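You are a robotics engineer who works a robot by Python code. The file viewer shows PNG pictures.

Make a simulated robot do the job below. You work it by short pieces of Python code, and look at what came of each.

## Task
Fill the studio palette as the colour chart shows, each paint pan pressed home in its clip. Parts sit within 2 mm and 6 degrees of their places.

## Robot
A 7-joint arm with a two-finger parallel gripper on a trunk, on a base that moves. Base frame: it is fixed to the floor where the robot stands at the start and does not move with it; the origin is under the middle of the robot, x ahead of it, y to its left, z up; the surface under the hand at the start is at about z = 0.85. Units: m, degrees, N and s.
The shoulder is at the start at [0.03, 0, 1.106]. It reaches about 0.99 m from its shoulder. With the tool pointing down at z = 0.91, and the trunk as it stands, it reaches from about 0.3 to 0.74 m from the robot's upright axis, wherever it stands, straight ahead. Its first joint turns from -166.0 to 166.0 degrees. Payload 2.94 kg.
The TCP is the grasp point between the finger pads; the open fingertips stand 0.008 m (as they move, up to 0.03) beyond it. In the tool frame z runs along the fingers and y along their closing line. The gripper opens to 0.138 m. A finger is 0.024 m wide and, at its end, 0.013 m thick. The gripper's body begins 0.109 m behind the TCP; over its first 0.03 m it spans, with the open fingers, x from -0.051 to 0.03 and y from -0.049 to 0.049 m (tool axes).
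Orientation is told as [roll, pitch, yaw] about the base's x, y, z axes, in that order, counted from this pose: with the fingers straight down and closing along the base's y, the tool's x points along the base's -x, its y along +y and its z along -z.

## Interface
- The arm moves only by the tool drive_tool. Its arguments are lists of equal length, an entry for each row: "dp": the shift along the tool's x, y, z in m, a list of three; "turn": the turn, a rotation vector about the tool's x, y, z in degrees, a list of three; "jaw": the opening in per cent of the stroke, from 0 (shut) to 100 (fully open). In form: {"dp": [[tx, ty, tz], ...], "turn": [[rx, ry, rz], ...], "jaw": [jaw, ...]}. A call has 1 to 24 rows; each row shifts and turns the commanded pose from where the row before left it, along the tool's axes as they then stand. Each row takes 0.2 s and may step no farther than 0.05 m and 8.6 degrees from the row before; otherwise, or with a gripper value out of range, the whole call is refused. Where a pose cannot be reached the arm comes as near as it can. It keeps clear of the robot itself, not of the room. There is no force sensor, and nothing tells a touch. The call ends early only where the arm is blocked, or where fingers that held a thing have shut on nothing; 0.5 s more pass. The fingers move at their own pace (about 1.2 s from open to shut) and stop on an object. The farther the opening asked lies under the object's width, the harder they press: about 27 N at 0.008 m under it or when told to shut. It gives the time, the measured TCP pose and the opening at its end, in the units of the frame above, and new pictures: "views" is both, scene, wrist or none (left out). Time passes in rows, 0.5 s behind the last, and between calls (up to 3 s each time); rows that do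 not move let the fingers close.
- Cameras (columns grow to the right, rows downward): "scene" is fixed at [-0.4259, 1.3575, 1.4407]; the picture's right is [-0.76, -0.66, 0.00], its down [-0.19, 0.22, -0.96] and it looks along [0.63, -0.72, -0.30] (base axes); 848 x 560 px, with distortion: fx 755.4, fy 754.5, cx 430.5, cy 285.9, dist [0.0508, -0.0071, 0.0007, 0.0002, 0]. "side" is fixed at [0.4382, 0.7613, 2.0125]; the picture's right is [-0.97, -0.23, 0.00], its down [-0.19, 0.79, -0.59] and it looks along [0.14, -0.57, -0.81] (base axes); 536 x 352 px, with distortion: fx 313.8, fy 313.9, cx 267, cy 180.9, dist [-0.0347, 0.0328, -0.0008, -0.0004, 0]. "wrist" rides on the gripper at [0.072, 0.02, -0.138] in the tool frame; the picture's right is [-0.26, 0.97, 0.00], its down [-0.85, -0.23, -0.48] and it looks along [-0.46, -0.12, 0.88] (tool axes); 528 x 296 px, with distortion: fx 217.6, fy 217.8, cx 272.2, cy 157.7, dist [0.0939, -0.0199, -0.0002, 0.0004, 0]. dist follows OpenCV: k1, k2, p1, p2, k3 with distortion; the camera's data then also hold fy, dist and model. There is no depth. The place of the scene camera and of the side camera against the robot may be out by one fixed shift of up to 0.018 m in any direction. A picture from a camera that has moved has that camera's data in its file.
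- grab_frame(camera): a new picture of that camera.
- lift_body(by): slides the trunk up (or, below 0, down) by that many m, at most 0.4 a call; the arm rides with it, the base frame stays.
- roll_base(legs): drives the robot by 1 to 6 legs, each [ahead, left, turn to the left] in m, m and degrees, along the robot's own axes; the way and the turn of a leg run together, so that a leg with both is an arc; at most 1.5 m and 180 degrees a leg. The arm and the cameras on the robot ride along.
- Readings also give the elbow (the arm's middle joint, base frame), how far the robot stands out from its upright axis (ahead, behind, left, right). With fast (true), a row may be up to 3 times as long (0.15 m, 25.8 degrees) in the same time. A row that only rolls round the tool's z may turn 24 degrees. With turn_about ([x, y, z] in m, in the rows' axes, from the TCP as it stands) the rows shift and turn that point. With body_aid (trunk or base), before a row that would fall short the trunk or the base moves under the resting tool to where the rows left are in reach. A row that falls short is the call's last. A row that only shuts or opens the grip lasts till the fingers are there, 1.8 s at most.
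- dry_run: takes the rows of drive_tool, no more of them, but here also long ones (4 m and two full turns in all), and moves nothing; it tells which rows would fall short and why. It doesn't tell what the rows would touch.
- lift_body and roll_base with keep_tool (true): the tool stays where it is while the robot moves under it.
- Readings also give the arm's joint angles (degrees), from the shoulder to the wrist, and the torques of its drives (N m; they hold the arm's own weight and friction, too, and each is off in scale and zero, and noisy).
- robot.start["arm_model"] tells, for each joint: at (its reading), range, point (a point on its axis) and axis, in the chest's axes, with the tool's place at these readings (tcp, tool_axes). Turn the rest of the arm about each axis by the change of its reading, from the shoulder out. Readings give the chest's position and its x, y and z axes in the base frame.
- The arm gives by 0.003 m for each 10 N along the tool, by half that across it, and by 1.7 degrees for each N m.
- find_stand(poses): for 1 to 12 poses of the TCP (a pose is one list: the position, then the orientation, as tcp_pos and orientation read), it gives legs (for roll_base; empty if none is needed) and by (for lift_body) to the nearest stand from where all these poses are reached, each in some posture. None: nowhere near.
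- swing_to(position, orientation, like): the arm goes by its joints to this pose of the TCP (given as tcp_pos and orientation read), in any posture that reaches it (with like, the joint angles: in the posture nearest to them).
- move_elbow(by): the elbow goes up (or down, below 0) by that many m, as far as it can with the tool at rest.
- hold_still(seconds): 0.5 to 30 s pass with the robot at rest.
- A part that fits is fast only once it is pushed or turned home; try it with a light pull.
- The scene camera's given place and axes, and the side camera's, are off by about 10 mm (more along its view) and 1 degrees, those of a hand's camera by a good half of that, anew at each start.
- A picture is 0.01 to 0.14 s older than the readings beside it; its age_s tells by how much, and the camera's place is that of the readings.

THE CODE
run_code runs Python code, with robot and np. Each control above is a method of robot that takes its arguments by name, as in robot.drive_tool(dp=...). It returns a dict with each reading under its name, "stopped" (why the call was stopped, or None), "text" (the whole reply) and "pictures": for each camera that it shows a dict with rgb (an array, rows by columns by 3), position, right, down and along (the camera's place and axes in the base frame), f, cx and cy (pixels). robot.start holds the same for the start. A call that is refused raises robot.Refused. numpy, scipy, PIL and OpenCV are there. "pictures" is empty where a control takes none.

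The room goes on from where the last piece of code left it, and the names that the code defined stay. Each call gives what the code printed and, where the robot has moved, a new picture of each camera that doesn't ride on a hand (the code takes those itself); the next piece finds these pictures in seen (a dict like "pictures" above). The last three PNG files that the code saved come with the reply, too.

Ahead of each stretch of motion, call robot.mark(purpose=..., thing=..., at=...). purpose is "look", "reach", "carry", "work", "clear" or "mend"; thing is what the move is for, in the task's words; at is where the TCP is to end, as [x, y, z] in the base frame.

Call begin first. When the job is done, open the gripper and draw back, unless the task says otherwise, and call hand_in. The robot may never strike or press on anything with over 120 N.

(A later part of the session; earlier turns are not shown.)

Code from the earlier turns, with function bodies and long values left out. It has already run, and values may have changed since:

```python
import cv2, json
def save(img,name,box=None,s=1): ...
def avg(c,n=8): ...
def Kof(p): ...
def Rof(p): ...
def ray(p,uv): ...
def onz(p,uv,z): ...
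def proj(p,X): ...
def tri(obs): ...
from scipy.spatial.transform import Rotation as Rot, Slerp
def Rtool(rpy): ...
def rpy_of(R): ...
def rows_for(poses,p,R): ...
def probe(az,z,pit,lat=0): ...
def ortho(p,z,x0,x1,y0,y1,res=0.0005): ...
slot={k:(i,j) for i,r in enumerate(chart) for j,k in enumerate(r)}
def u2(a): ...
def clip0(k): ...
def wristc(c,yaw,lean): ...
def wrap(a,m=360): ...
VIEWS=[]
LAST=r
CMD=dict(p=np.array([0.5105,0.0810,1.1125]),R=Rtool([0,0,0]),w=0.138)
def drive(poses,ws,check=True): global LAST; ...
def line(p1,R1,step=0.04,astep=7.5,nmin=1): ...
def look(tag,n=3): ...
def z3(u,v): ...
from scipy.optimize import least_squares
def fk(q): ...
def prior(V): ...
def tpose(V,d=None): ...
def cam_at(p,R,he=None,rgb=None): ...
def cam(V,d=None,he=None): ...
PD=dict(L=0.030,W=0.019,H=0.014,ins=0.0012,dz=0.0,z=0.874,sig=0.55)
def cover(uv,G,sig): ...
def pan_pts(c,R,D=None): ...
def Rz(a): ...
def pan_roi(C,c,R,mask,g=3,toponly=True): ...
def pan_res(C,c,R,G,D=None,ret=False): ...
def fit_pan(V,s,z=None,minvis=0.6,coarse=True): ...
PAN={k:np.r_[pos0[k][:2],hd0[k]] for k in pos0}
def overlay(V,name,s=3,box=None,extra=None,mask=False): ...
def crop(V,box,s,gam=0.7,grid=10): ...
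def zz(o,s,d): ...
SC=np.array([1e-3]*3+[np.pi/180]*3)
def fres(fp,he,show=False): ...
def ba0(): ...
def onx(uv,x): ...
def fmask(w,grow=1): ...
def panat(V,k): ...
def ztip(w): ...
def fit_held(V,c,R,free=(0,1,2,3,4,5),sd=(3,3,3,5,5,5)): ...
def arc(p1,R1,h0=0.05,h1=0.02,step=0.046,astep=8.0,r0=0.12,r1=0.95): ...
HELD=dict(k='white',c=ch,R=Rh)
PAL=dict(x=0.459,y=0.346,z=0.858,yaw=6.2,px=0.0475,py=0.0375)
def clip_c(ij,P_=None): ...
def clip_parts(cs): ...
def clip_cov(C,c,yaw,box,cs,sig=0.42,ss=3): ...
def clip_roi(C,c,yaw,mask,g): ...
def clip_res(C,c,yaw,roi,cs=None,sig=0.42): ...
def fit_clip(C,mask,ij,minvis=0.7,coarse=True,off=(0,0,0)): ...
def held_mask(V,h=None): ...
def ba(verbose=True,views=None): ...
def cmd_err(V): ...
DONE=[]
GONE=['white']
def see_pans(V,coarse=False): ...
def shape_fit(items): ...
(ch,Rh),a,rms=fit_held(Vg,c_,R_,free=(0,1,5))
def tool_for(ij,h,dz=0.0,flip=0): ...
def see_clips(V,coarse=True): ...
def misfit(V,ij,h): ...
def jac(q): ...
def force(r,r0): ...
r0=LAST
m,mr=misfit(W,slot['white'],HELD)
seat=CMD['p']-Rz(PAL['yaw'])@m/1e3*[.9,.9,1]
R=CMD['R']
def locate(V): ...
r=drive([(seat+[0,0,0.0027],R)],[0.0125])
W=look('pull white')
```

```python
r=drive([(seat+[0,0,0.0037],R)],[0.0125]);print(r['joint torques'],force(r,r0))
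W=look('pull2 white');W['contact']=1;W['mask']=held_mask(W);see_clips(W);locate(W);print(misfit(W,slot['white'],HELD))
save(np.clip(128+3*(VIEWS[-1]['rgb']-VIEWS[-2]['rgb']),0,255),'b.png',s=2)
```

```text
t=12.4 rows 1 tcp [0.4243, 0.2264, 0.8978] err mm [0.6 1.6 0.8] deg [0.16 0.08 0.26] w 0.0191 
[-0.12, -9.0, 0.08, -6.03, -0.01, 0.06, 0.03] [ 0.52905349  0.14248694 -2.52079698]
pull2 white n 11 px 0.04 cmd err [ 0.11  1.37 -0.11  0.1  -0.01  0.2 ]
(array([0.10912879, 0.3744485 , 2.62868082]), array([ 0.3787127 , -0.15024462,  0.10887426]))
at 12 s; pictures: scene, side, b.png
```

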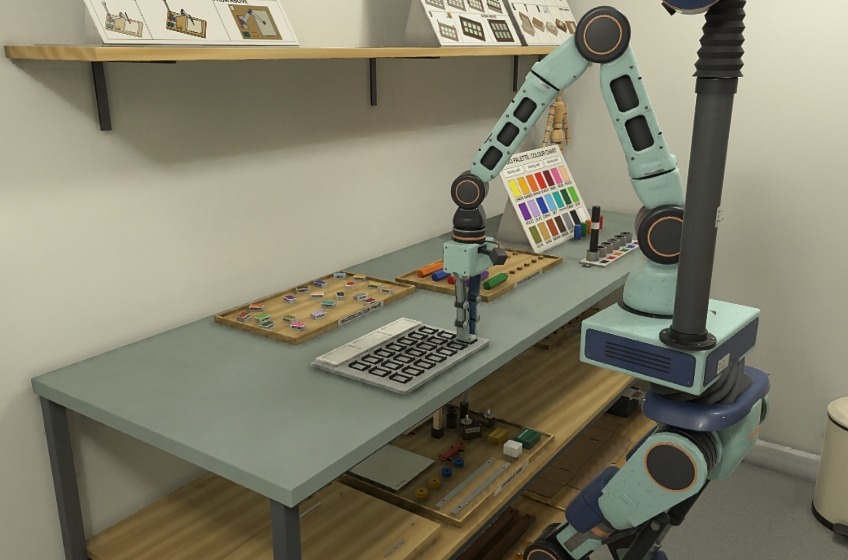

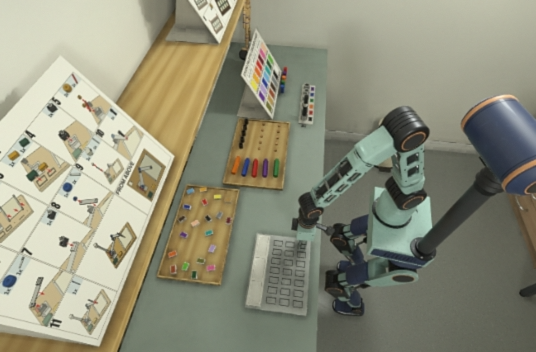

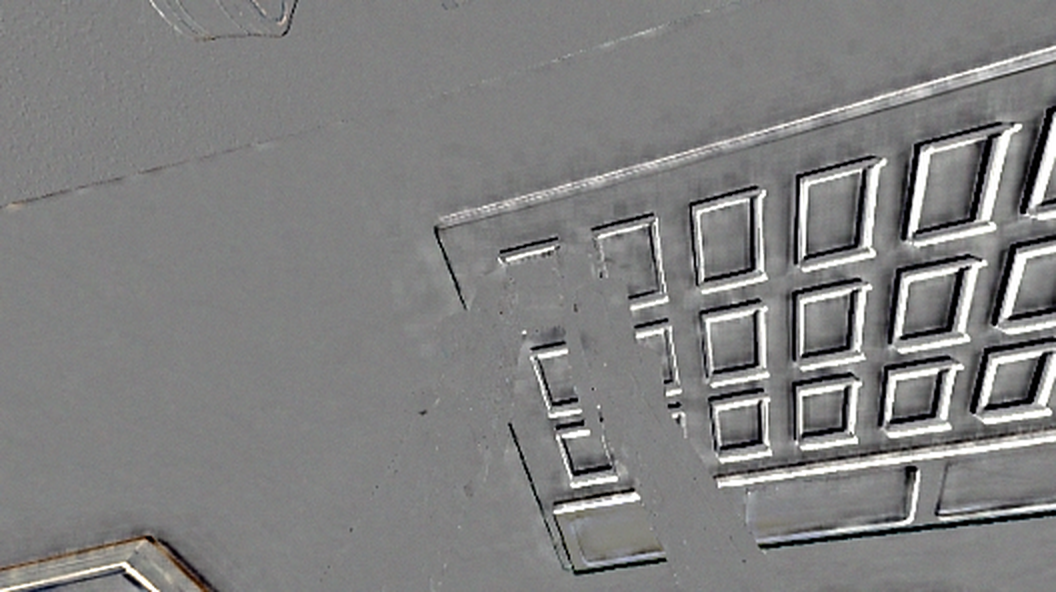

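```python
robot.mark(purpose='work',thing='white paint pan',at=(seat+[0,0,0.014]).round(4).tolist())
r=drive([(seat+[0,0,0.008],R),(seat+[0,0,0.014],R)],[0.0125]*2);print(r['joint torques'],force(r,r0));r1=r
W=look('clear white');W['mask']=held_mask(W);see_clips(W);locate(W);print(misfit(W,slot['white'],HELD))
save(crop(W,(200,85,380,205),8,0.8),'a.png')
# height of a pan from the close views in the tray
V=VIEWS[4];C=cam(V);ks=['sand','lemon','red','grey','cobalt','black','rose']
Gs=[pan_roi(C,np.r_[PAN[k][:2],PD['z']],Rz(PAN[k][2]),V['mask'],4,False)[0] for k in ks]
def f(a):
    D=dict(L=a[0]/1e3,W=a[1]/1e3,H=a[2]/1e3,ins=a[3]/1e3,dz=a[4]/1e3,sig=a[5])
    return np.concatenate([pan_res(C,np.r_[PAN[k][:2]+d[:2]/1e3,PD['z']],Rz(PAN[k][2]+d[2]),G,D) for k,G,d in zip(ks,Gs,a[6:].reshape(-1,3))])
o=least_squares(f,np.r_[30,19,11,1.2,0.4,.5,np.zeros(3*len(ks))],loss='soft_l1',f_scale=10,max_nfev=30);print(o.x[:6].round(2))
X=[pan_pts(np.r_[PAN[k][:2],PD['z']],Rz(PAN[k][2])) for k in ks]
overlay(V,'b.png',7,(0,0,200,185),[x[4:8] for x in X])
```

```text
t=13.1 rows 2 tcp [0.4238, 0.2254, 0.9078] err mm [0.1 0.6 0.5] deg [0.16 0.08 0.26] w 0.0191 
[-0.99, -8.27, 0.04, -6.58, -0.13, 0.1, 0.04] [-0.30753244 -1.34915071 -0.17661737]
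clear white n 12 px 0.03 cmd err [0.36 0.53 0.39 0.1  0.01 0.11]
(array([ 0.26681533, -0.49203775, 13.43185247]), array([ 0.38106035, -0.13255308,  0.01936571]))
[29.97 18.99  9.82  1.23  0.53  0.49]
at 13 s; pictures: scene, side, a.png, b.png
```

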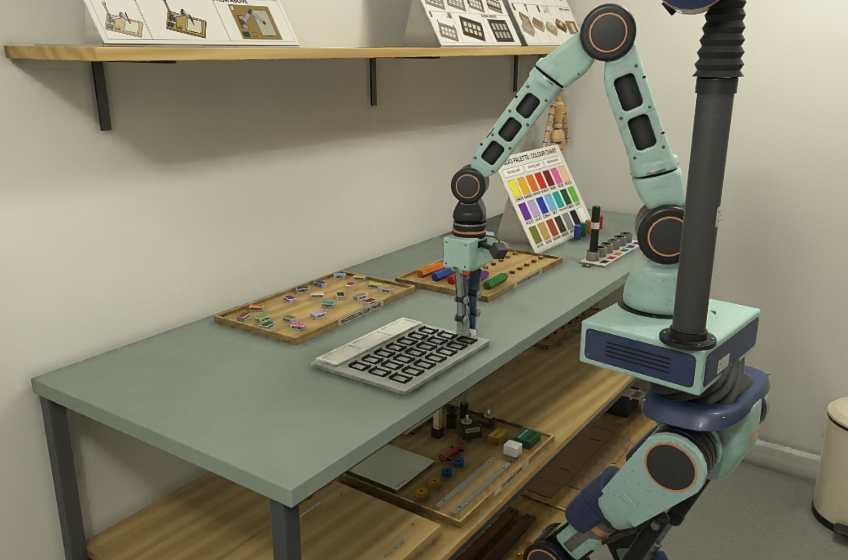

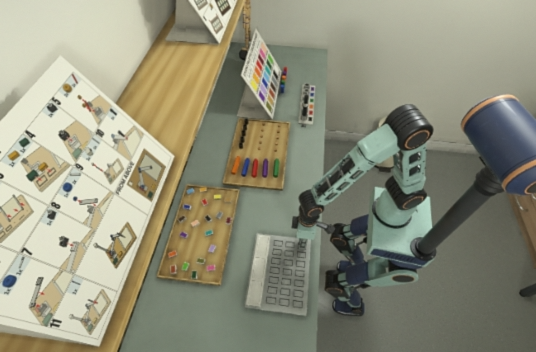

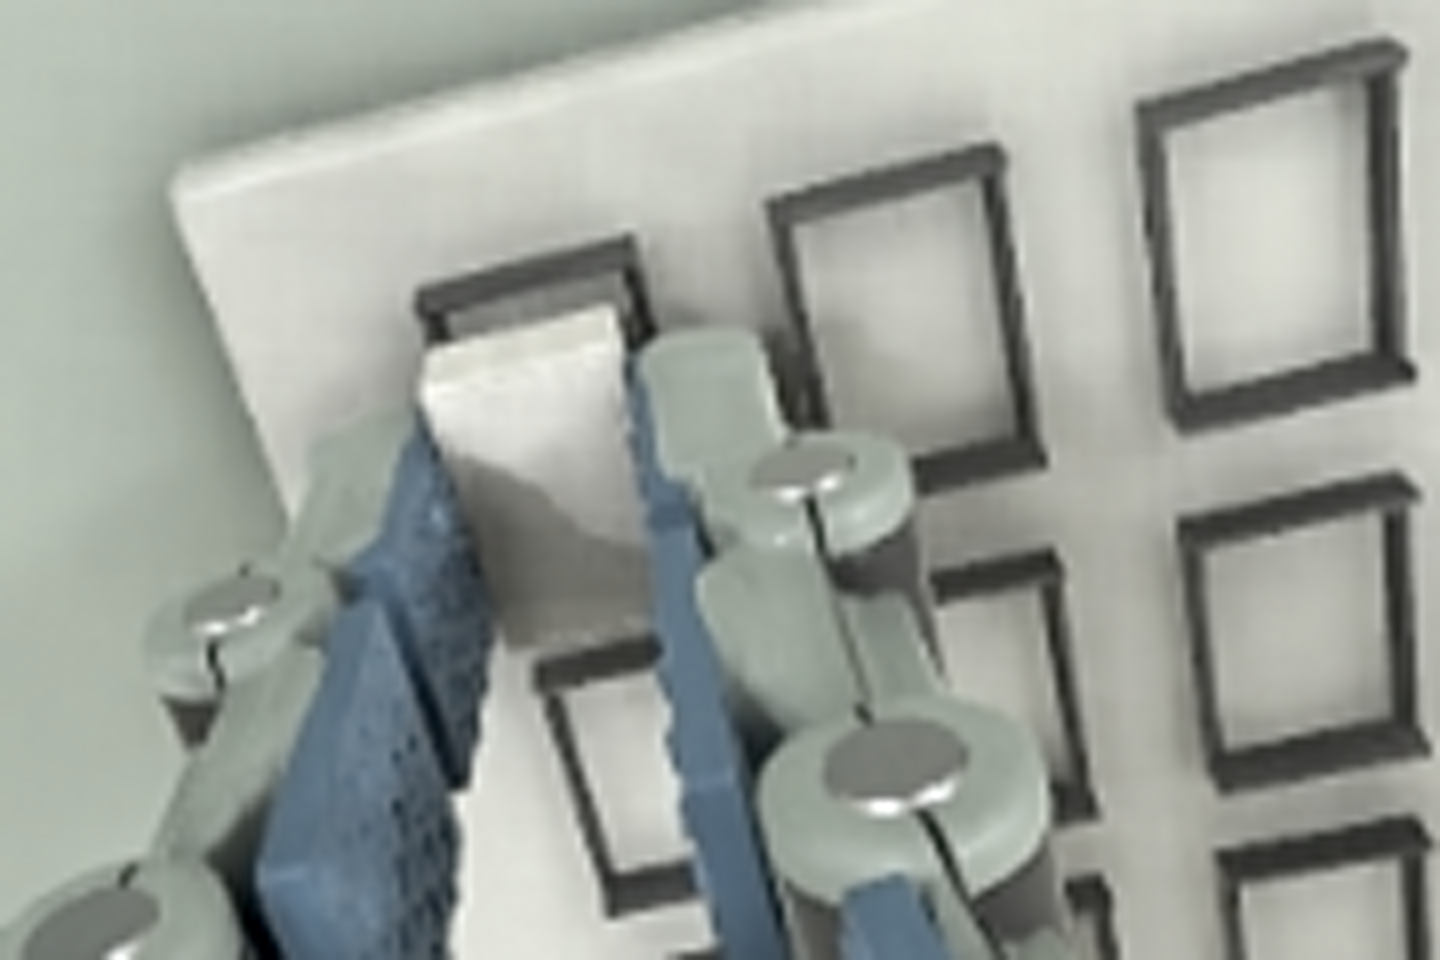

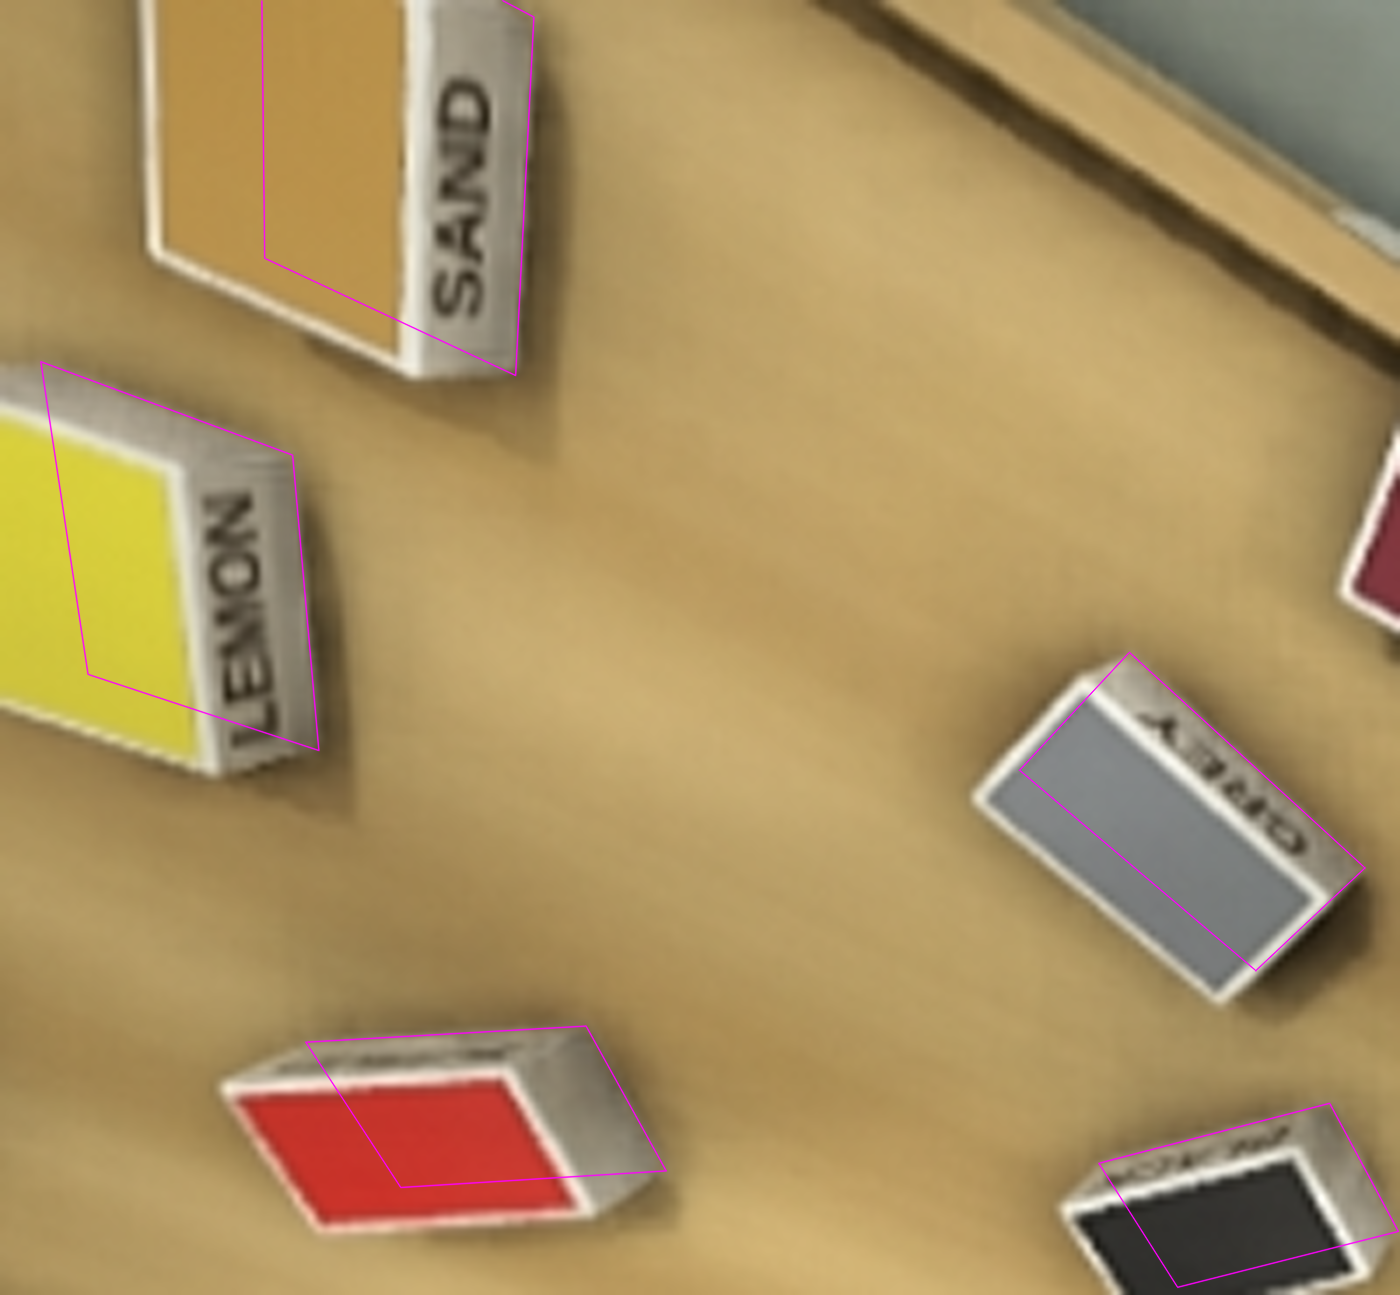

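```python
seat=seat+[0,0.00025,0]
robot.mark(purpose='work',thing='white paint pan',at=(seat+[0,0,.001]).round(4).tolist())
r=drive([(seat+[0,0,z/1e3],R) for z in (7.5,2.5,-2,-6.2,-6.2,2.4)],[0.0125]*6);print(r['joint torques'],force(r,r1))
W=look('pull3 white');W['contact']=1;W['mask']=held_mask(W);see_clips(W);locate(W);print(misfit(W,slot['white'],HELD))
save(crop(W,(200,85,380,205),6,0.8),'a.png')
```

```text
t=14.6 rows 6 tcp [0.4237, 0.2262, 0.8953] err mm [-0.   1.1 -0.4] deg [ 0.17 -0.02  0.26] w 0.0191 
[-0.63, -9.01, 0.25, -6.47, -0.17, 0.21, 0.04] [ 0.80691489  0.64234654 -2.46806847]
pull3 white n 11 px 0.04 cmd err [-0.02  1.03 -0.76  0.13 -0.02  0.14]
(array([-0.02569843,  0.31380763,  0.67527628]), array([ 0.41318444, -0.16988137,  0.05821662]))
at 15 s; pictures: scene, side, a.png
```

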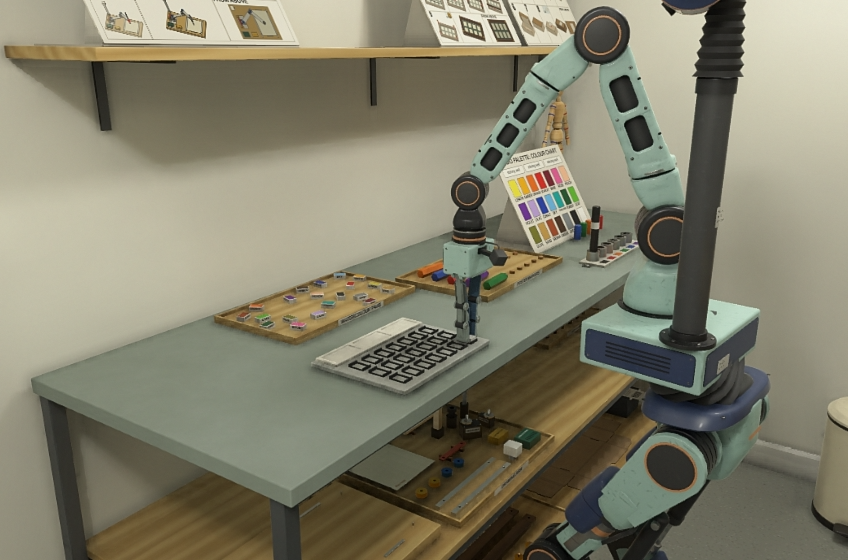

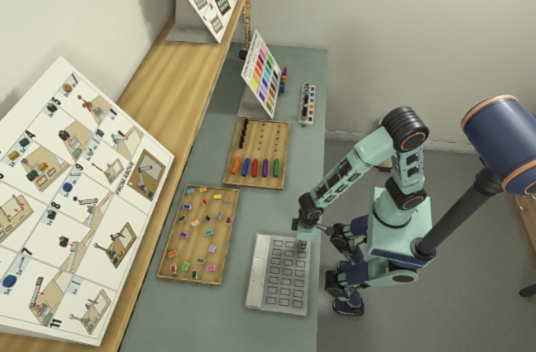

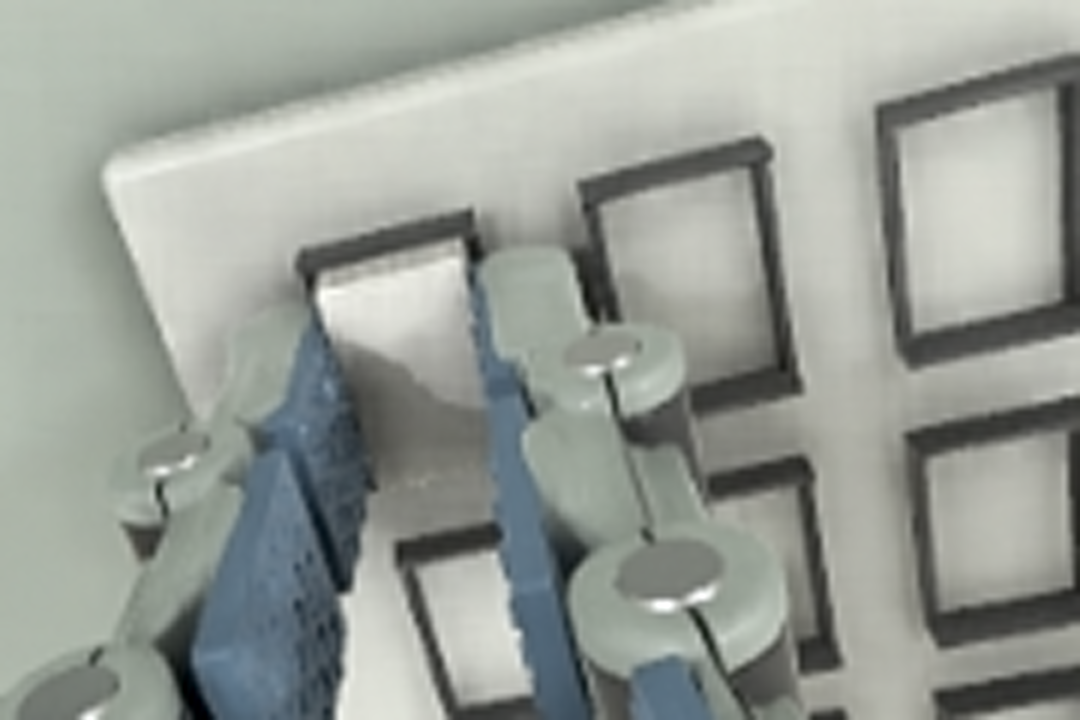

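```python
DONE.append('white')
cor=[onz(cam(VIEWS[2]),[z3(395,355)],0.864)[0],onz(cam(VIEWS[3]),[z3(1406,520)],0.864)[0],onz(cam(VIEWS[3]),[z3(1016,876)],0.864)[0],onz(cam(VIEWS[3]),[z3(66,579)],0.864)[0]]
print(np.round(cor,4));tc=np.mean(cor,0);d=cor[1]-cor[0]+cor[2]-cor[3];ty=np.degrees(np.arctan2(d[1],d[0]))-90
hx=np.mean([abs((c-tc)@u2(ty)) for c in cor]);hy=np.mean([abs((c-tc)@u2(ty+90)) for c in cor]);print(tc,ty,hx,hy)
rows=[]
for nm,ang,h,rng in (('near',180,hx,(-0.1,0.0)),('right',-90,hy,(-0.06,0.02)),('left',90,hy,(0.04,0.09)),('far',0,hx,(-0.15,-0.12))):
    n=u2(ty+ang);t_=u2(ty+ang+90);ds=np.arange(-0.025,0.015,0.0001);ls=np.linspace(*rng,60);col=[]
    for V in VIEWS[:5]:
        C=cam(V);X=tc+n*(h+ds)[None,:,None]+t_*ls[:,None,None];uv=proj(C,X).astype(np.float32).reshape(60,-1,2)
        im=cv2.remap(C['rgb'].astype(np.float32),uv[...,0],uv[...,1],cv2.INTER_CUBIC);pr=im.mean(0)
        v=X[30,250]-C['position'];sl=v@n/-v[2]
        y=pr@[.3,.59,.11];gd=np.gradient(y);i=np.argmax(gd*(abs(ds+0.005)<0.006))
        print(nm,V['tag'],'slope %.2f inner top edge %.1f'%(sl,ds[i]*1e3))
        col.append(np.repeat(pr[None],50,0))
    rows.append(np.vstack(col))
save(np.clip(np.hstack(rows),0,255),'a.png')
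```

```text
[[0.7374 0.0273 0.864 ]
 [0.6885 0.4467 0.864 ]
 [0.9274 0.4749 0.864 ]
 [0.9778 0.0544 0.864 ]]
[0.83276889 0.25082545 0.864     ] 6.737557078492742 0.12059818099483369 0.2114455725654373
near start slope -0.98 inner top edge -5.3
near base slope -0.76 inner top edge -5.1
near in1 slope -0.40 inner top edge -4.8
near hover white slope -0.11 inner top edge -4.7
near grip white slope -0.16 inner top edge -4.7
right start slope 0.19 inner top edge -4.9
right base slope 0.29 inner top edge -5.2
right in1 slope 0.61 inner top edge -4.9
right hover white slope 0.85 inner top edge -4.7
right grip white slope 1.13 inner top edge -25.0
left start slope 0.93 inner top edge -10.3
left base slope 0.83 inner top edge -6.1
left in1 slope 0.93 inner top edge -5.7
left hover white slope 1.16 inner top edge -5.5
left grip white slope 1.57 inner top edge -4.7
far start slope 1.62 inner top edge -6.3
far base slope 1.40 inner top edge -6.9
far in1 slope 1.28 inner top edge -3.9
far hover white slope 1.26 inner top edge -8.2
far grip white slope 1.69 inner top edge -8.6
at 15 s; pictures: a.png
```

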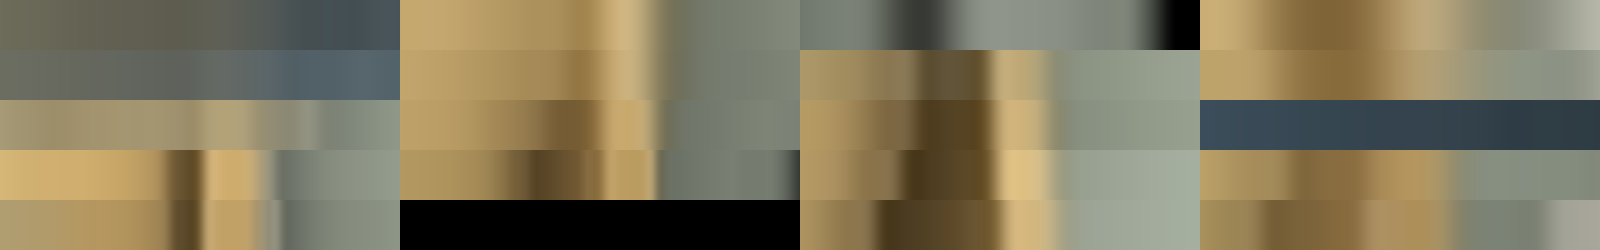

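```python
for k,V,s in (('sienna',VIEWS[2],None),('lilac',VIEWS[4],None)):
    for V in VIEWS[2:5]:
        f=fit_pan(V,PAN[k],minvis=0.1)
        if f: print(k,V['tag'],f['s'],f['vis'],f['rms'])
RIM=dict(c=tc,yaw=ty,x0=-hx+.0047,x1=hx-.0058,y0=-hy+.0053,y1=hy-.0066,z=0.8648)
def shoulder(): return np.array(LAST['chest position'])+np.array(LAST['chest axes'])[0]*0.03
def grasp(k,end=False,lean=0,depth=0.005,roll=0,yaw=None,shift=0):
    s=PAN[k];w=0.030 if end else 0.019
    y=s[2]+(90 if end else 0);ref=15 if yaw is None else yaw;y=wrap(y-ref,180)+ref
    R=Rtool([roll,-lean,y]);th=np.radians(lean)
    a,b=np.meshgrid(np.linspace(0,.024,241),np.linspace(0,.012,121));u=a*np.cos(th)-b*np.sin(th);v=a*np.sin(th)+b*np.cos(th)
    cen=u[v<=depth].mean()
    p=np.r_[s[:2],PD['z']-depth]-u2(y)*(cen-shift)-R@[0.012,0,ztip(w)]
    return dict(k=k,p=p,R=R,w=w,end=end,lean=lean,yaw=y,depth=depth,roll=roll,reach=np.linalg.norm(p-R@[0,0,.272]-shoulder()))
def best(k,lim=0.699,**kw):
    for l in range(0,60):
        G=grasp(k,lean=l,**kw)
        if G['reach']<=lim: return G
def room(G,wo):
    x,y,z=np.meshgrid(np.linspace(-.012,.012,25),np.r_[wo/2,wo/2+.0065,wo/2+.013,-wo/2,-wo/2-.0065,-wo/2-.013],ztip(wo)-np.linspace(0,.015,16))
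    X=np.c_[x.ravel(),y.ravel(),z.ravel()]@G['R'].T+G['p']
    T=(X[X[:,2]<RIM['z']+.0005]-RIM['c'])@Rz(RIM['yaw'])
    dr=min((T[:,0]-RIM['x0']).min(),(RIM['x1']-T[:,0]).min(),(T[:,1]-RIM['y0']).min(),(RIM['y1']-T[:,1]).min()) if len(T) else .099
    X=X[X[:,2]<PD['z']+.002];dp=[(.099,'')]
    for k,s in PAN.items():
        if k!=G['k'] and k not in GONE: dp.append((np.linalg.norm(np.maximum(abs((X-np.r_[s[:2],0])@Rz(s[2]))[:,:2]-[.015,.0095],0),axis=1).min(),k))
    return 'rim %.1f pan %.1f %s'%(dr*1e3,min(dp)[0]*1e3,min(dp)[1])
for k in PAN:
    if k in GONE: continue
    out=[]
    for end in (False,True):
        G=best(k,end=end,depth=0.0036 if end else 0.0055)
        out.append('yaw %6.1f lean %2d %-32s'%(G['yaw'],G['lean'],room(G,G['w']+0.009)) if G else ' '*51)
    print('%-9s'%k,' | '.join(out))
```

```text
sienna in1 [  0.87682853   0.4326655  -62.88516682] 0.31901840490797545 14.8730299016174
sky       yaw   46.8 lean 48 rim 4.0 pan 25.3 amber           | yaw  -43.2 lean 50 rim -1.6 pan 7.9 amber          
amber     yaw   25.8 lean 20 rim -12.2 pan 21.6 red           |                                                    
lemon     yaw   16.2 lean  3 rim 16.2 pan 18.7 sand           | yaw  -73.8 lean 15 rim 38.7 pan 3.4 sand           
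sand      yaw   11.4 lean  0 rim 19.4 pan 20.3 lemon          | yaw  101.4 lean  0 rim 0.2 pan 0.0 lemon           
red       yaw  -47.5 lean 23 rim 57.3 pan 14.2 lemon          | yaw   42.5 lean 17 rim 48.5 pan 23.7 amber         
cobalt    yaw    0.9 lean 28 rim 23.1 pan 13.4 umber          |                                                    
grey      yaw   79.1 lean  0 rim 26.6 pan 6.8 wine            | yaw  -10.9 lean  0 rim 34.6 pan 4.9 black          
wine      yaw   97.7 lean  0 rim -14.5 pan 8.7 grey           | yaw    7.7 lean  0 rim 0.1 pan 17.1 grey           
black     yaw  -35.6 lean 10 rim 73.7 pan 4.2 grey            | yaw   54.4 lean  9 rim 69.8 pan 19.3 turquoise     
umber     yaw   56.7 lean 49 rim 1.2 pan 16.7 peach           | yaw  -33.3 lean 50 rim 2.3 pan 18.9 cobalt         
peach     yaw   49.0 lean 22 rim 61.3 pan 15.6 umber          | yaw  -41.0 lean 34 rim 58.3 pan 11.5 black         
turquoise yaw   31.9 lean  5 rim 60.0 pan 19.6 lilac          | yaw  -58.1 lean 24 rim 51.0 pan 38.6 black         
violet    yaw  -10.4 lean 30 rim 38.5 pan 21.1 peach          |                                                    
lilac     yaw   85.0 lean  6 rim 30.1 pan 29.9 turquoise      | yaw   -5.0 lean  4 rim 41.6 pan 19.7 olive         
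orange    yaw   38.2 lean 36 rim 12.1 pan 15.4 sienna         |                                                    
olive     yaw    1.8 lean 13 rim 46.6 pan 12.8 forest         | yaw   91.8 lean 39 rim 53.4 pan 7.3 rose           
leaf                                                          | yaw   -0.3 lean 28 rim 13.1 pan 22.5 sienna        
rose      yaw   25.5 lean  5 rim 21.6 pan 8.5 olive           |                                                    
sienna                                                        | yaw   25.0 lean 36 rim -1.1 pan 13.7 orange        
forest                                                        | yaw   16.7 lean 19 rim -13.9 pan 13.0 leaf
at 15 s; pictures: none, as the robot has not moved
```

```python
PAN['sienna']=np.array([0.8768,0.4327,-62.9])
BIAS=np.array([-0.05,0.31,0.9]) # misfit that a seated pan reads
def nm(k): return ('scarlet' if k=='red' else k)+' paint pan'
def release():
    h=HELD;p,R=CMD['p'].copy(),CMD['R'];w=h.get('w',0.019)+0.005
    robot.mark(purpose='clear',thing=nm(h['k']),at=(p+[0,0,.018]).round(4).tolist())
    drive([(p,R),(p+[0,0,.005],R),(p+[0,0,.018],R)],[w]*3)
    if h['k'] not in DONE: DONE.append(h['k'])
    V=look('after '+h['k']);V['mask']=fmask(V['width']);HELD.clear();return V
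ET=np.array([0.55,0,-0.4,0,0.08,-0.06])
def comp(p,R,e): return p-e[:3]/1e3,Rot.from_rotvec(-e[3:],degrees=True).as_matrix()@R
def reach(G,hover=False,wo=None):
    p,R=comp(G['p'],G['R'],ET);wo=wo or G['w']+0.010
    robot.mark(purpose='reach',thing=nm(G['k']),at=G['p'].round(4).tolist())
    if hover:
        ps=arc(p+[0,0,G['depth']+0.007],R,0.025,0.035);drive(ps,[wo]*len(ps))
        V=look('hover '+G['k']);see_pans(V);locate(V);return V
    ps=arc(p+[0,0,0.012],R,0.025,0.035)+[(p+[0,0,.004],R),(p,R),(p,R)]
    drive(ps,[wo]*(len(ps)-1)+[G['w']-0.0065]);return gripped(G)
def gripped(G):
    k=G['k']
    if k not in GONE: GONE.append(k)
    V=look('grip '+k);see_pans(V);locate(V);p,R=tpose(V)
    c_=R.T@(np.r_[PAN[k][:2],PD['z']]-p);print('pan before closing, tool frame',(c_*1e3).round(2))
    # squared up by the pads: only the lean stays
    lean=np.degrees(np.arctan2(-R[2,0],-R[2,2]));R_=Rtool([0,-lean,0]).T@Rz(-90 if G['end'] else 0);c_[1]=0
    (c,Rh),a,rms=fit_held(V,c_,R_,free=(0,1,5));print('lean %.2f'%lean,'held',(c*1e3).round(2),'fit shift',a.round(2),'rms %.1f'%rms)
    HELD.clear();HELD.update(k=k,c=c,R=Rh,c0=c_,R0=R_,w=G['w'],G=G,V=V,flip=G.get('flip',0));return V
def show_held(V,h=None,s=7,box=(220,100,325,200)):
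    h=h or HELD;p,R=tpose(V);return overlay(V,None,s,box,[pan_pts(p+R@h['c'],R@h['R'])[:4]])
Va=release()
G=best('lemon',depth=0.005);V=reach(G)
save(np.hstack([crop(Va,(220,100,325,200),7,1),show_held(V)]),'a.png');print(LAST['joint angles'])
```

```text
t=15.8 rows 3 tcp [0.4236, 0.2253, 0.9138] err mm [-0.1  0.2  0.1] deg [ 0.17 -0.02  0.26] w 0.0245 
t=20.0 rows 15 tcp [0.8166, 0.0872, 0.8909] err mm [-0.4  0.9 -1.6] deg [ 0.04  0.3  -0.04] w 0.019 
grip lemon n 9 px 0.05 cmd err [ 1.16  1.05 -0.71  0.04  0.03  0.03]
pan before closing, tool frame [ 1.34 -0.85 24.23]
lean 3.06 held [ 1.21  0.01 24.23] fit shift [ 0.13  0.01  0.    0.    0.   -0.98] rms 22.8
[-3.0, 68.1, -0.4, 35.0, 1.1, 73.9, -13.7]
at 20 s; pictures: scene, side, a.png
```

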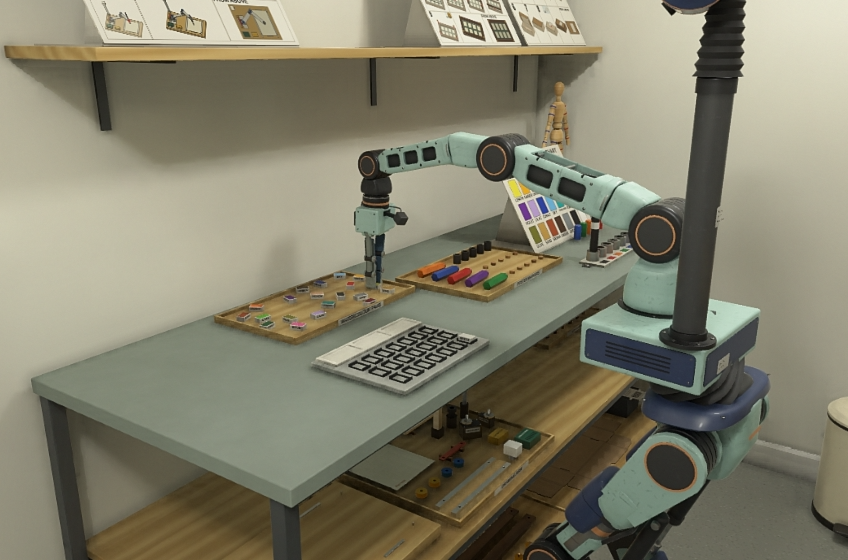

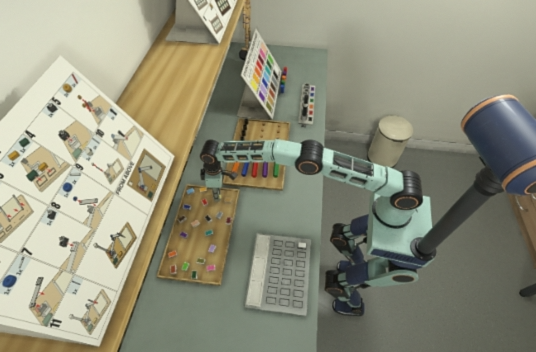

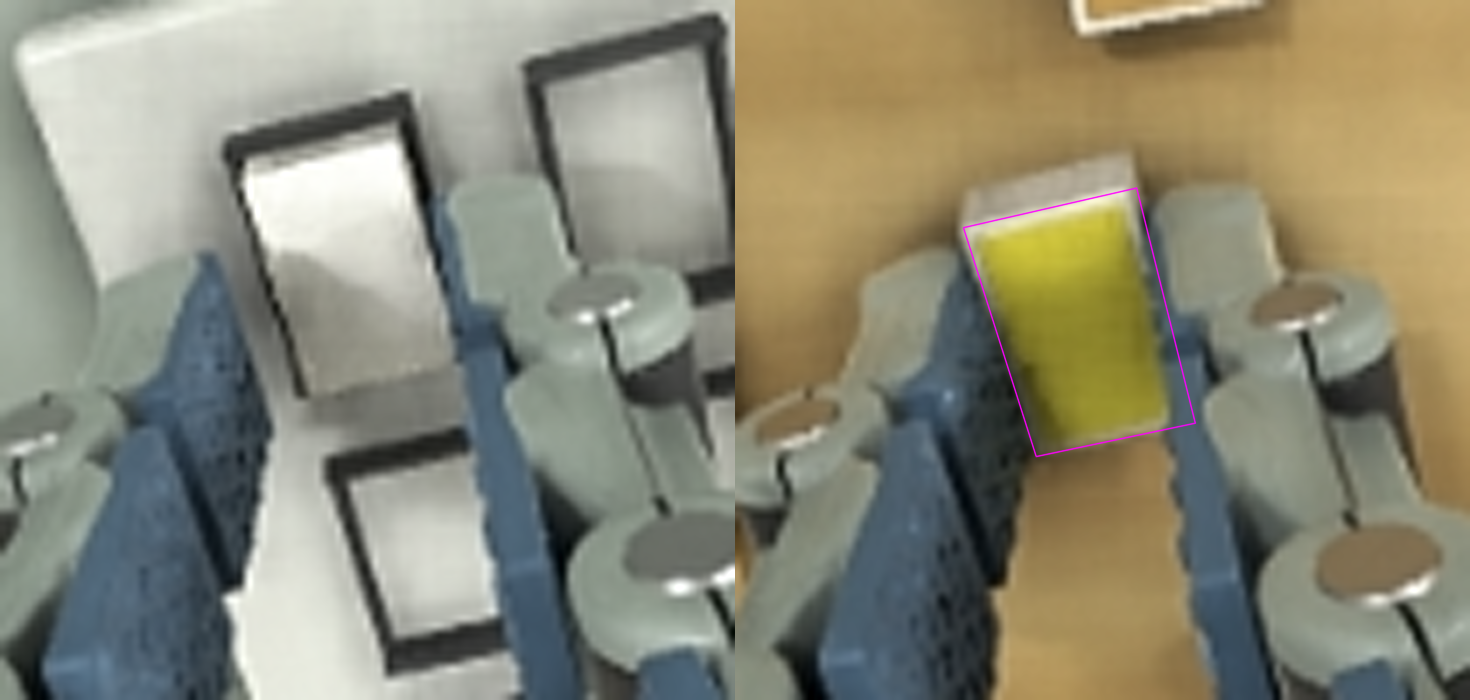

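```python
def shade_res(B,I,G,sb=2.5,lam=None,pr=None):
    lo=G.min(0);sh=tuple((G.max(0)-lo+1)[::-1]);ix=(G[:,1]-lo[1],G[:,0]-lo[0]);wl=np.array([.3,.59,.11])
    def bl(v):
        a=np.zeros(sh);a[ix]=v;return cv2.GaussianBlur(a,(0,0),sb,borderType=cv2.BORDER_CONSTANT)[ix]
    s=np.ones(len(G));bi=bl(I@wl)
    for it in range(3):
        Bs=B*s[:,None];col=np.linalg.solve(Bs.T@Bs+np.diag(lam),Bs.T@I+lam[:,None]*pr);M=B@col
        s=bi/np.maximum(bl(M@wl),1e-3)
    r=M*s[:,None]-I;y=r@wl
    return np.r_[y,0.4*(r[:,0]-y),0.4*(r[:,2]-y)]
def pan_res2(C,c,R,G,sg=0.48,Hs=(0.01,0.01),extra=None):
    X=pan_pts(c,R);Gf=G.astype(float);uv=proj(C,X)
    ct=cover(uv[:4],Gf,sg);cp=cover(uv[8:],Gf,sg);B=[cp,np.maximum(ct-cp,0)];tot=np.maximum(ct,cp)
    for i in range(4):
        j=(i+1)%4; mid=(X[i]+X[j])/2
        if (mid-c)@(C['position']-mid)>0:
            f=Hs[i%2]/PD['H'];s=cover(np.array([uv[i],uv[j],uv[j]+(uv[j+4]-uv[j])*f,uv[i]+(uv[i+4]-uv[i])*f]),Gf,sg);B.append(s);tot=tot+s
    bg=np.clip(1-tot,0,1);B+=[bg] if extra is None else [bg*extra,bg*(1-extra)]
    B=np.array(B).T;lam=np.full(B.shape[1],0.02);lam[1]=1;pr=np.full((B.shape[1],3),130.);pr[1]=210
    return shade_res(B,C['rgb'][G[:,1],G[:,0]].astype(float),G,2.5,lam,pr)
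def fit_held(V,c,R,free=(0,1,2,3,4,5),sd=(3,3,3,5,5,5),gs=((3,0.9),(2,.48)),toponly=False):
    C=cam_at(np.zeros(3),np.eye(3),rgb=V['rgb']);m=fmask(V['width'],0);m=cv2.dilate(m.astype(np.uint8),cv2.getStructuringElement(cv2.MORPH_CROSS,(3,3)))>0
    a=np.zeros(6);free=list(free);sd=np.array(sd,float)
    def pose(a): return c+R@a[:3]/1000,R@Rot.from_rotvec(a[3:],degrees=True).as_matrix()
    for g,sg in gs:
        G,vis=pan_roi(C,*pose(a),m,g,toponly)
        def f(x):
            b=np.zeros(6);b[free]=x
            return np.r_[pan_res2(C,*pose(b),G,sg),np.repeat(b/sd*4,16)]
        o=least_squares(f,a[free],loss='soft_l1',f_scale=8,max_nfev=40);a[free]=o.x
    return pose(a),a,np.sqrt(np.mean(o.fun[:len(G)]**2))
print(fit_held(V,HELD['c0'],HELD['R0'],free=(0,1,5))[1:],fit_held(V,HELD['c0'],HELD['R0'])[1:])
HELD['R']=HELD['R0']
EP=np.array([0.2,1.0,0.8,0,0.03,0.1])
def carry(dz=0.0115):
    h=HELD;k=h['k'];p,R=tool_for(slot[k],h,dz);p=p+Rz(PAL['yaw'])@(BIAS*[1,1,0])/1e3
    robot.mark(purpose='carry',thing=nm(k),at=p.round(4).tolist())
    p,R=comp(p,R,EP);ps=arc(p,R,0.05,0.035);drive(ps,[CMD['w']]*len(ps))
    V=look('over '+k);V['mask']=held_mask(V);see_clips(V);locate(V);V['r']=LAST
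    m,mr=misfit(V,slot[k],h);print('off seat',(m-BIAS).round(2),mr.round(2),'q',LAST['joint angles'])
    print('in hand now',*[np.round(x,2) for x in fit_held(V,h['c'],h['R'],free=(0,1,5),gs=((1,.8),(0,.48)))[1:]])
    return V
V=carry()
save(V['rgb'],'w.png',s=3);save(show_held(V),'a.png')
```

```text
(array([-0.04478367, -0.30123047,  0.        ,  0.        ,  0.        , -0.3321774 ]), np.float64(8.378111108392734)) (array([ 0.45665253, -0.49873422, -1.06643316, -0.32628445, -0.21110395, -0.32514592]), np.float64(8.343106081916112))
t=23.2 rows 14 tcp [0.4935, 0.4577, 0.9038] err mm [-0.6  1.7 -1.4] deg [0.09 0.1  0.07] w 0.019 
over lemon n 13 px 0.21 cmd err [-0.17  1.22  0.41  0.32  0.07  0.31]
off seat [-0.35  0.39 10.21] [0.32 0.01 0.21] q [-49.9, 39.0, -3.1, 89.0, 0.1, 49.7, 41.5]
in hand now [ 0.05  0.29  0.    0.    0.   -0.5 ] 10.6
at 23 s; pictures: scene, side, w.png, a.png
```

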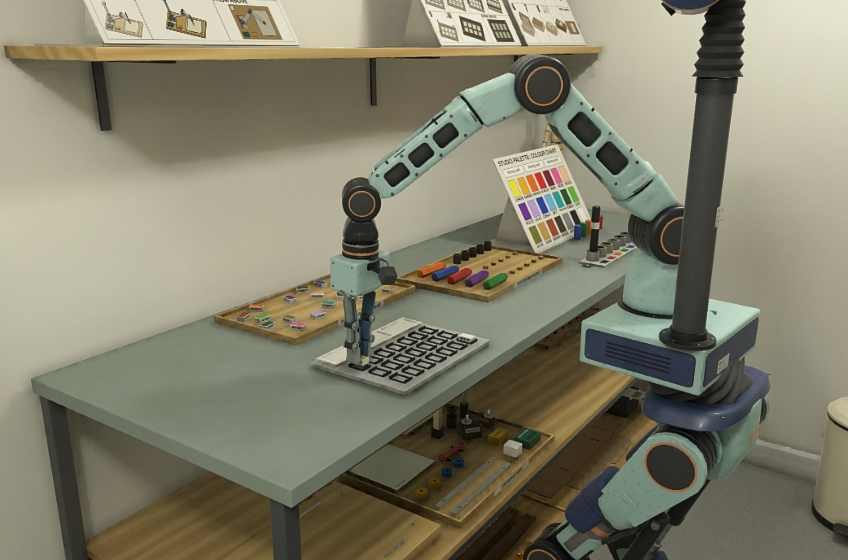

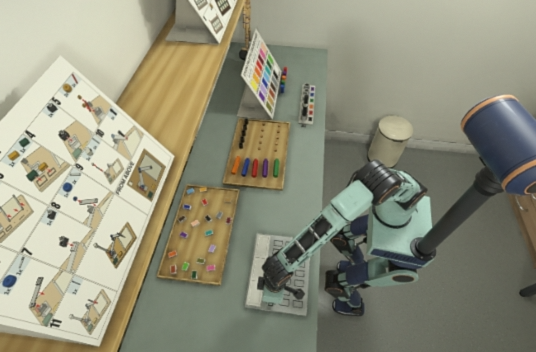

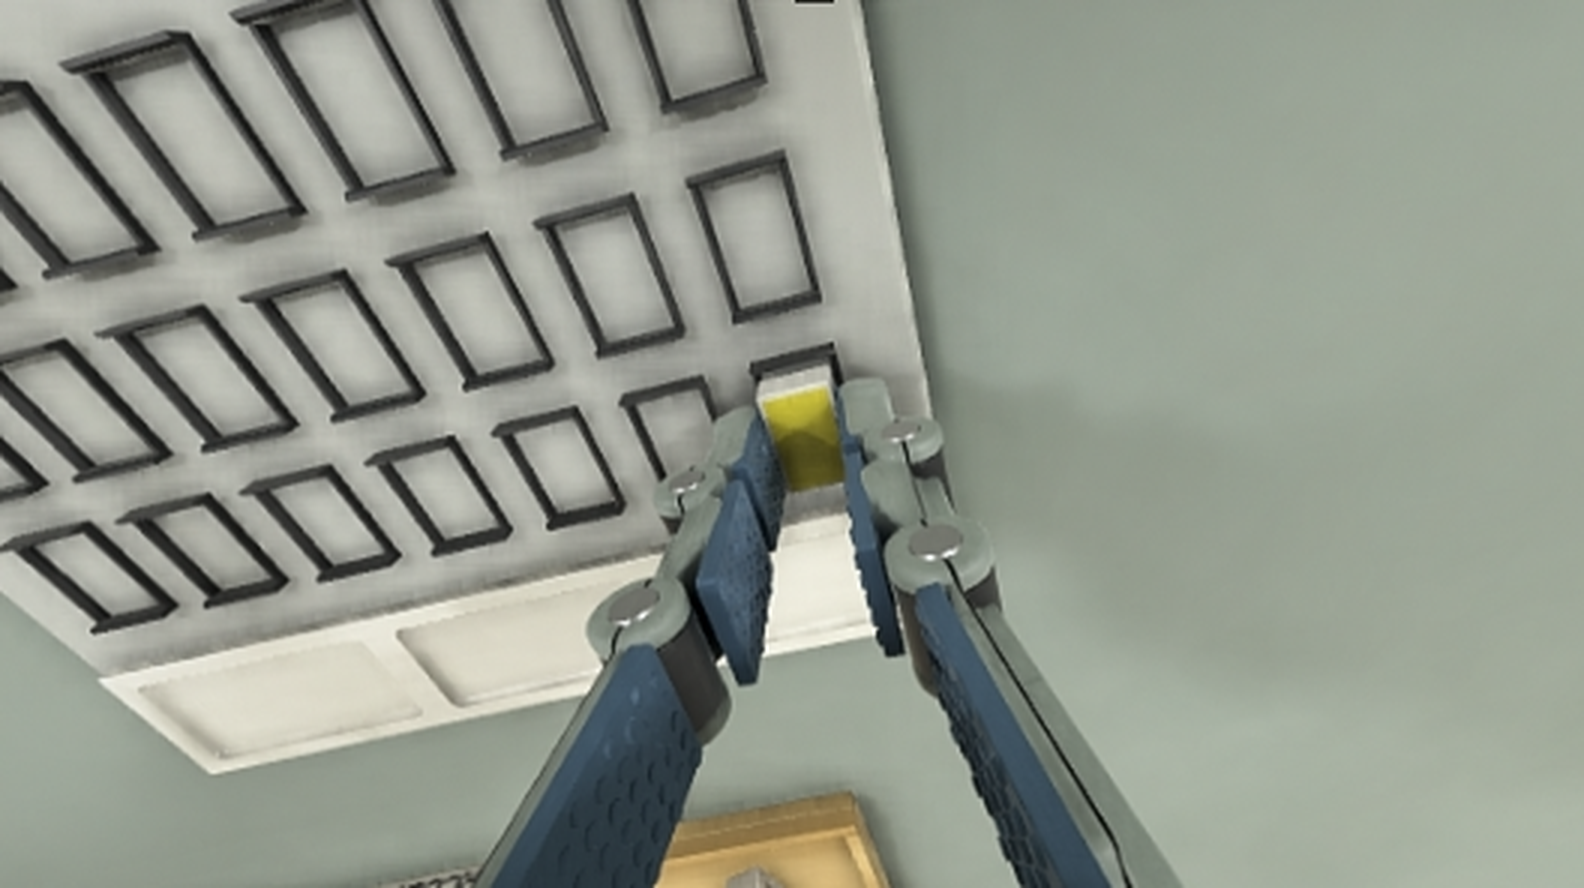

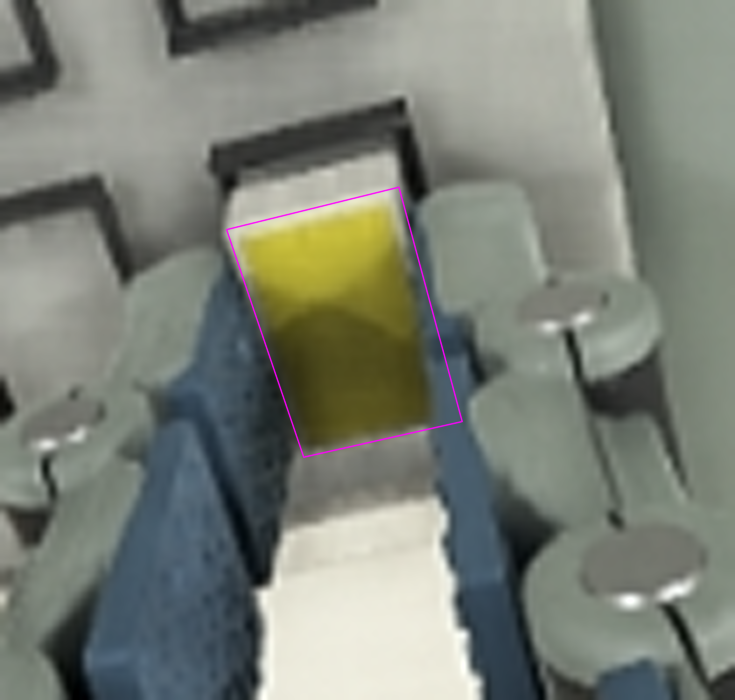

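```python
def resid(V):
    C=cam(V)
    print({ij:(proj(C,clip_c(ij)+[0,0,.002])[0]-f['uv']).round(2).tolist()+[round(f['rms'])] for ij,f in V.get('clip',{}).items()})
resid(V)
ba(views=[U for U in VIEWS if not U.get('contact')]);resid(V)
print(misfit(V,slot['lemon'],HELD))
hw=dict(k='white',c=ch,R=Rh)
U=[U for U in VIEWS if U['tag']=='pull white'][0];locate(U);print(misfit(U,slot['white'],hw))
p,R=tpose(VIEWS[4]);print(R.T@(np.r_[PAN['white'][:2],PD['z']]-p),ch)
p,R=tpose(HELD['V']);print(R.T@(np.r_[PAN['lemon'][:2],PD['z']]-p),HELD['c'])
```

```text
{(0, 2): [0.01, 0.09, 15], (0, 3): [0.09, 0.05, 14], (0, 4): [0.08, 0.01, 14], (0, 5): [0.05, 0.05, 15], (0, 6): [-0.07, 0.01, 16], (1, 0): [-0.08, 0.07, 18], (1, 1): [-0.03, 0.04, 17], (1, 2): [-0.0, 0.04, 19], (1, 3): [0.05, -0.01, 19], (1, 4): [0.06, -0.06, 19], (1, 5): [-0.03, -0.07, 18], (2, 2): [-0.54, -0.88, 27], (2, 3): [0.13, 0.04, 26]}
he,z,pal [ -1.76   1.5    9.78  -0.28  -0.07   0.62 867.48 458.79 341.2  860.23   5.8   47.    37.05] 
 sd [0.29 0.15 0.65 0.04 0.04 0.04 0.76 0.33 0.27 0.74 0.05 0.06 0.05] fp [11.67  0.34  8.17 29.63]
start                [-0.13 -0.52 -0.41 -0.16 -0.03  0.01] px 0.05 n27 
base                 [-0.43 -0.09  0.19 -0.09 -0.05 -0.  ] px 0.08 n23 
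in1                  [-0.43 -0.32  0.22  0.03  0.03 -0.09] px 0.04 n12 [-0.13  0.51 -0.56  0.13 -0.06 -0.13]
hover white          [-0.41 -0.06 -0.35 -0.04  0.07 -0.  ] px 0.03 n15 [ 0.42 -0.7  -0.26 -0.06  0.16 -0.1 ]
grip white           [-0.31 -0.31 -0.3   0.01  0.04  0.02] px 0.04 n9 [ 0.08 -0.11 -0.64 -0.03  0.09 -0.08]
over white clip      [ 0.14  0.14 -0.54 -0.11  0.08  0.01] px 0.07 n13 [ 0.61  1.    0.06 -0.29  0.12  0.06]
low white            [0.66 0.54 0.92 0.04 0.02 0.02] px 0.04 n12 [-0.04  0.94  0.89  0.09  0.03  0.12]
clear white          [ 0.23 -0.07 -0.02 -0.01  0.02 -0.06] px 0.03 n12 [0.34 0.45 0.31 0.11 0.03 0.1 ]
grip lemon           [ 0.74  0.29 -0.18 -0.02 -0.07  0.01] px 0.02 n9 [ 0.73  0.97 -0.85  0.03  0.03  0.03]
over lemon           [ 0.09  0.4   0.72  0.13 -0.    0.15] px 0.20 n13 [-0.16  1.    0.18  0.22  0.06  0.25]
{(0, 2): [-0.01, 0.09, 15], (0, 3): [0.06, 0.04, 14], (0, 4): [0.04, 0.01, 14], (0, 5): [0.02, 0.04, 15], (0, 6): [-0.06, -0.02, 16], (1, 0): [-0.0, 0.02, 18], (1, 1): [-0.01, 0.02, 17], (1, 2): [-0.02, 0.04, 19], (1, 3): [0.03, 0.0, 19], (1, 4): [0.05, -0.04, 19], (1, 5): [0.01, -0.05, 18], (2, 2): [-0.55, -0.84, 27], (2, 3): [0.15, 0.11, 26]}
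(array([-0.25961351,  0.59382359, 10.84229663]), array([0.2175306 , 0.00326384, 0.18186332]))
pull white n 11 px 0.05 cmd err [-0.09  1.23 -0.95  0.09  0.03  0.24]
(array([0.01744209, 0.32175341, 0.754495  ]), array([ 0.37434867, -0.11642023,  0.18767641]))
[ 0.00045376 -0.00013419  0.02403767] [ 0.00038485 -0.00001896  0.02409129]
[ 0.00140912 -0.00083474  0.02414073] [0.0012139  0.00001281 0.0242335 ]
at 23 s; pictures: none, as the robot has not moved
```

```python
BIAS[:]=[0,0.28,0.88]
def press(V,down=6.8,up=1.5,gain=1.0,dxy=(0,0)):
    h=HELD;k=h['k'];m,mr=misfit(V,slot[k],h);m=m-BIAS;R=CMD['R']
    seat=CMD['p']-Rz(PAL['yaw'])@(m*[gain,gain,1]-np.r_[dxy,0])/1e3;h['seat']=seat
    a=0.5*np.array([0,0,1.])+0.5*R[:,2]*R[2,2]
    robot.mark(purpose='work',thing=nm(k),at=seat.round(4).tolist())
    ps=[seat+[0,0,.0065],seat+[0,0,.002],seat-a*down*.4e-3,seat-a*down/1e3,seat-a*down/1e3,seat+a*up/1e3]
    r=drive([(p,R) for p in ps],[CMD['w']]*len(ps))
    U=look('pull '+k);U['contact']=1;U['mask']=held_mask(U);see_clips(U);locate(U)
    m,mr=misfit(U,slot[k],h);print('off seat',(m-BIAS).round(2),mr.round(2),'force',force(r,V['r']).round(1))
    print('in hand now',*[np.round(x,2) for x in fit_held(U,h['c'],h['R'],free=(0,1,5),gs=((1,.8),(0,.48)))[1:]])
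    save(np.hstack([crop(X,(220,100,325,200),7,0.85) for X in (V,U)]),'a.png');return U
U=press(V)
```

```text
t=24.7 rows 6 tcp [0.494, 0.4568, 0.8943] err mm [-0.4  1.1 -2.4] deg [0.09 0.1  0.07] w 0.019 
pull lemon n 12 px 0.33 cmd err [-0.36  1.16 -0.68  0.29  0.05  0.27]
off seat [-0.21  0.21  0.64] [ 0.29 -0.01  0.2 ] force [ 0.3 -0.9  1.9]
in hand now [ 0.29  0.02  0.    0.    0.   -0.98] 13.65
at 25 s; pictures: scene, side, a.png
```

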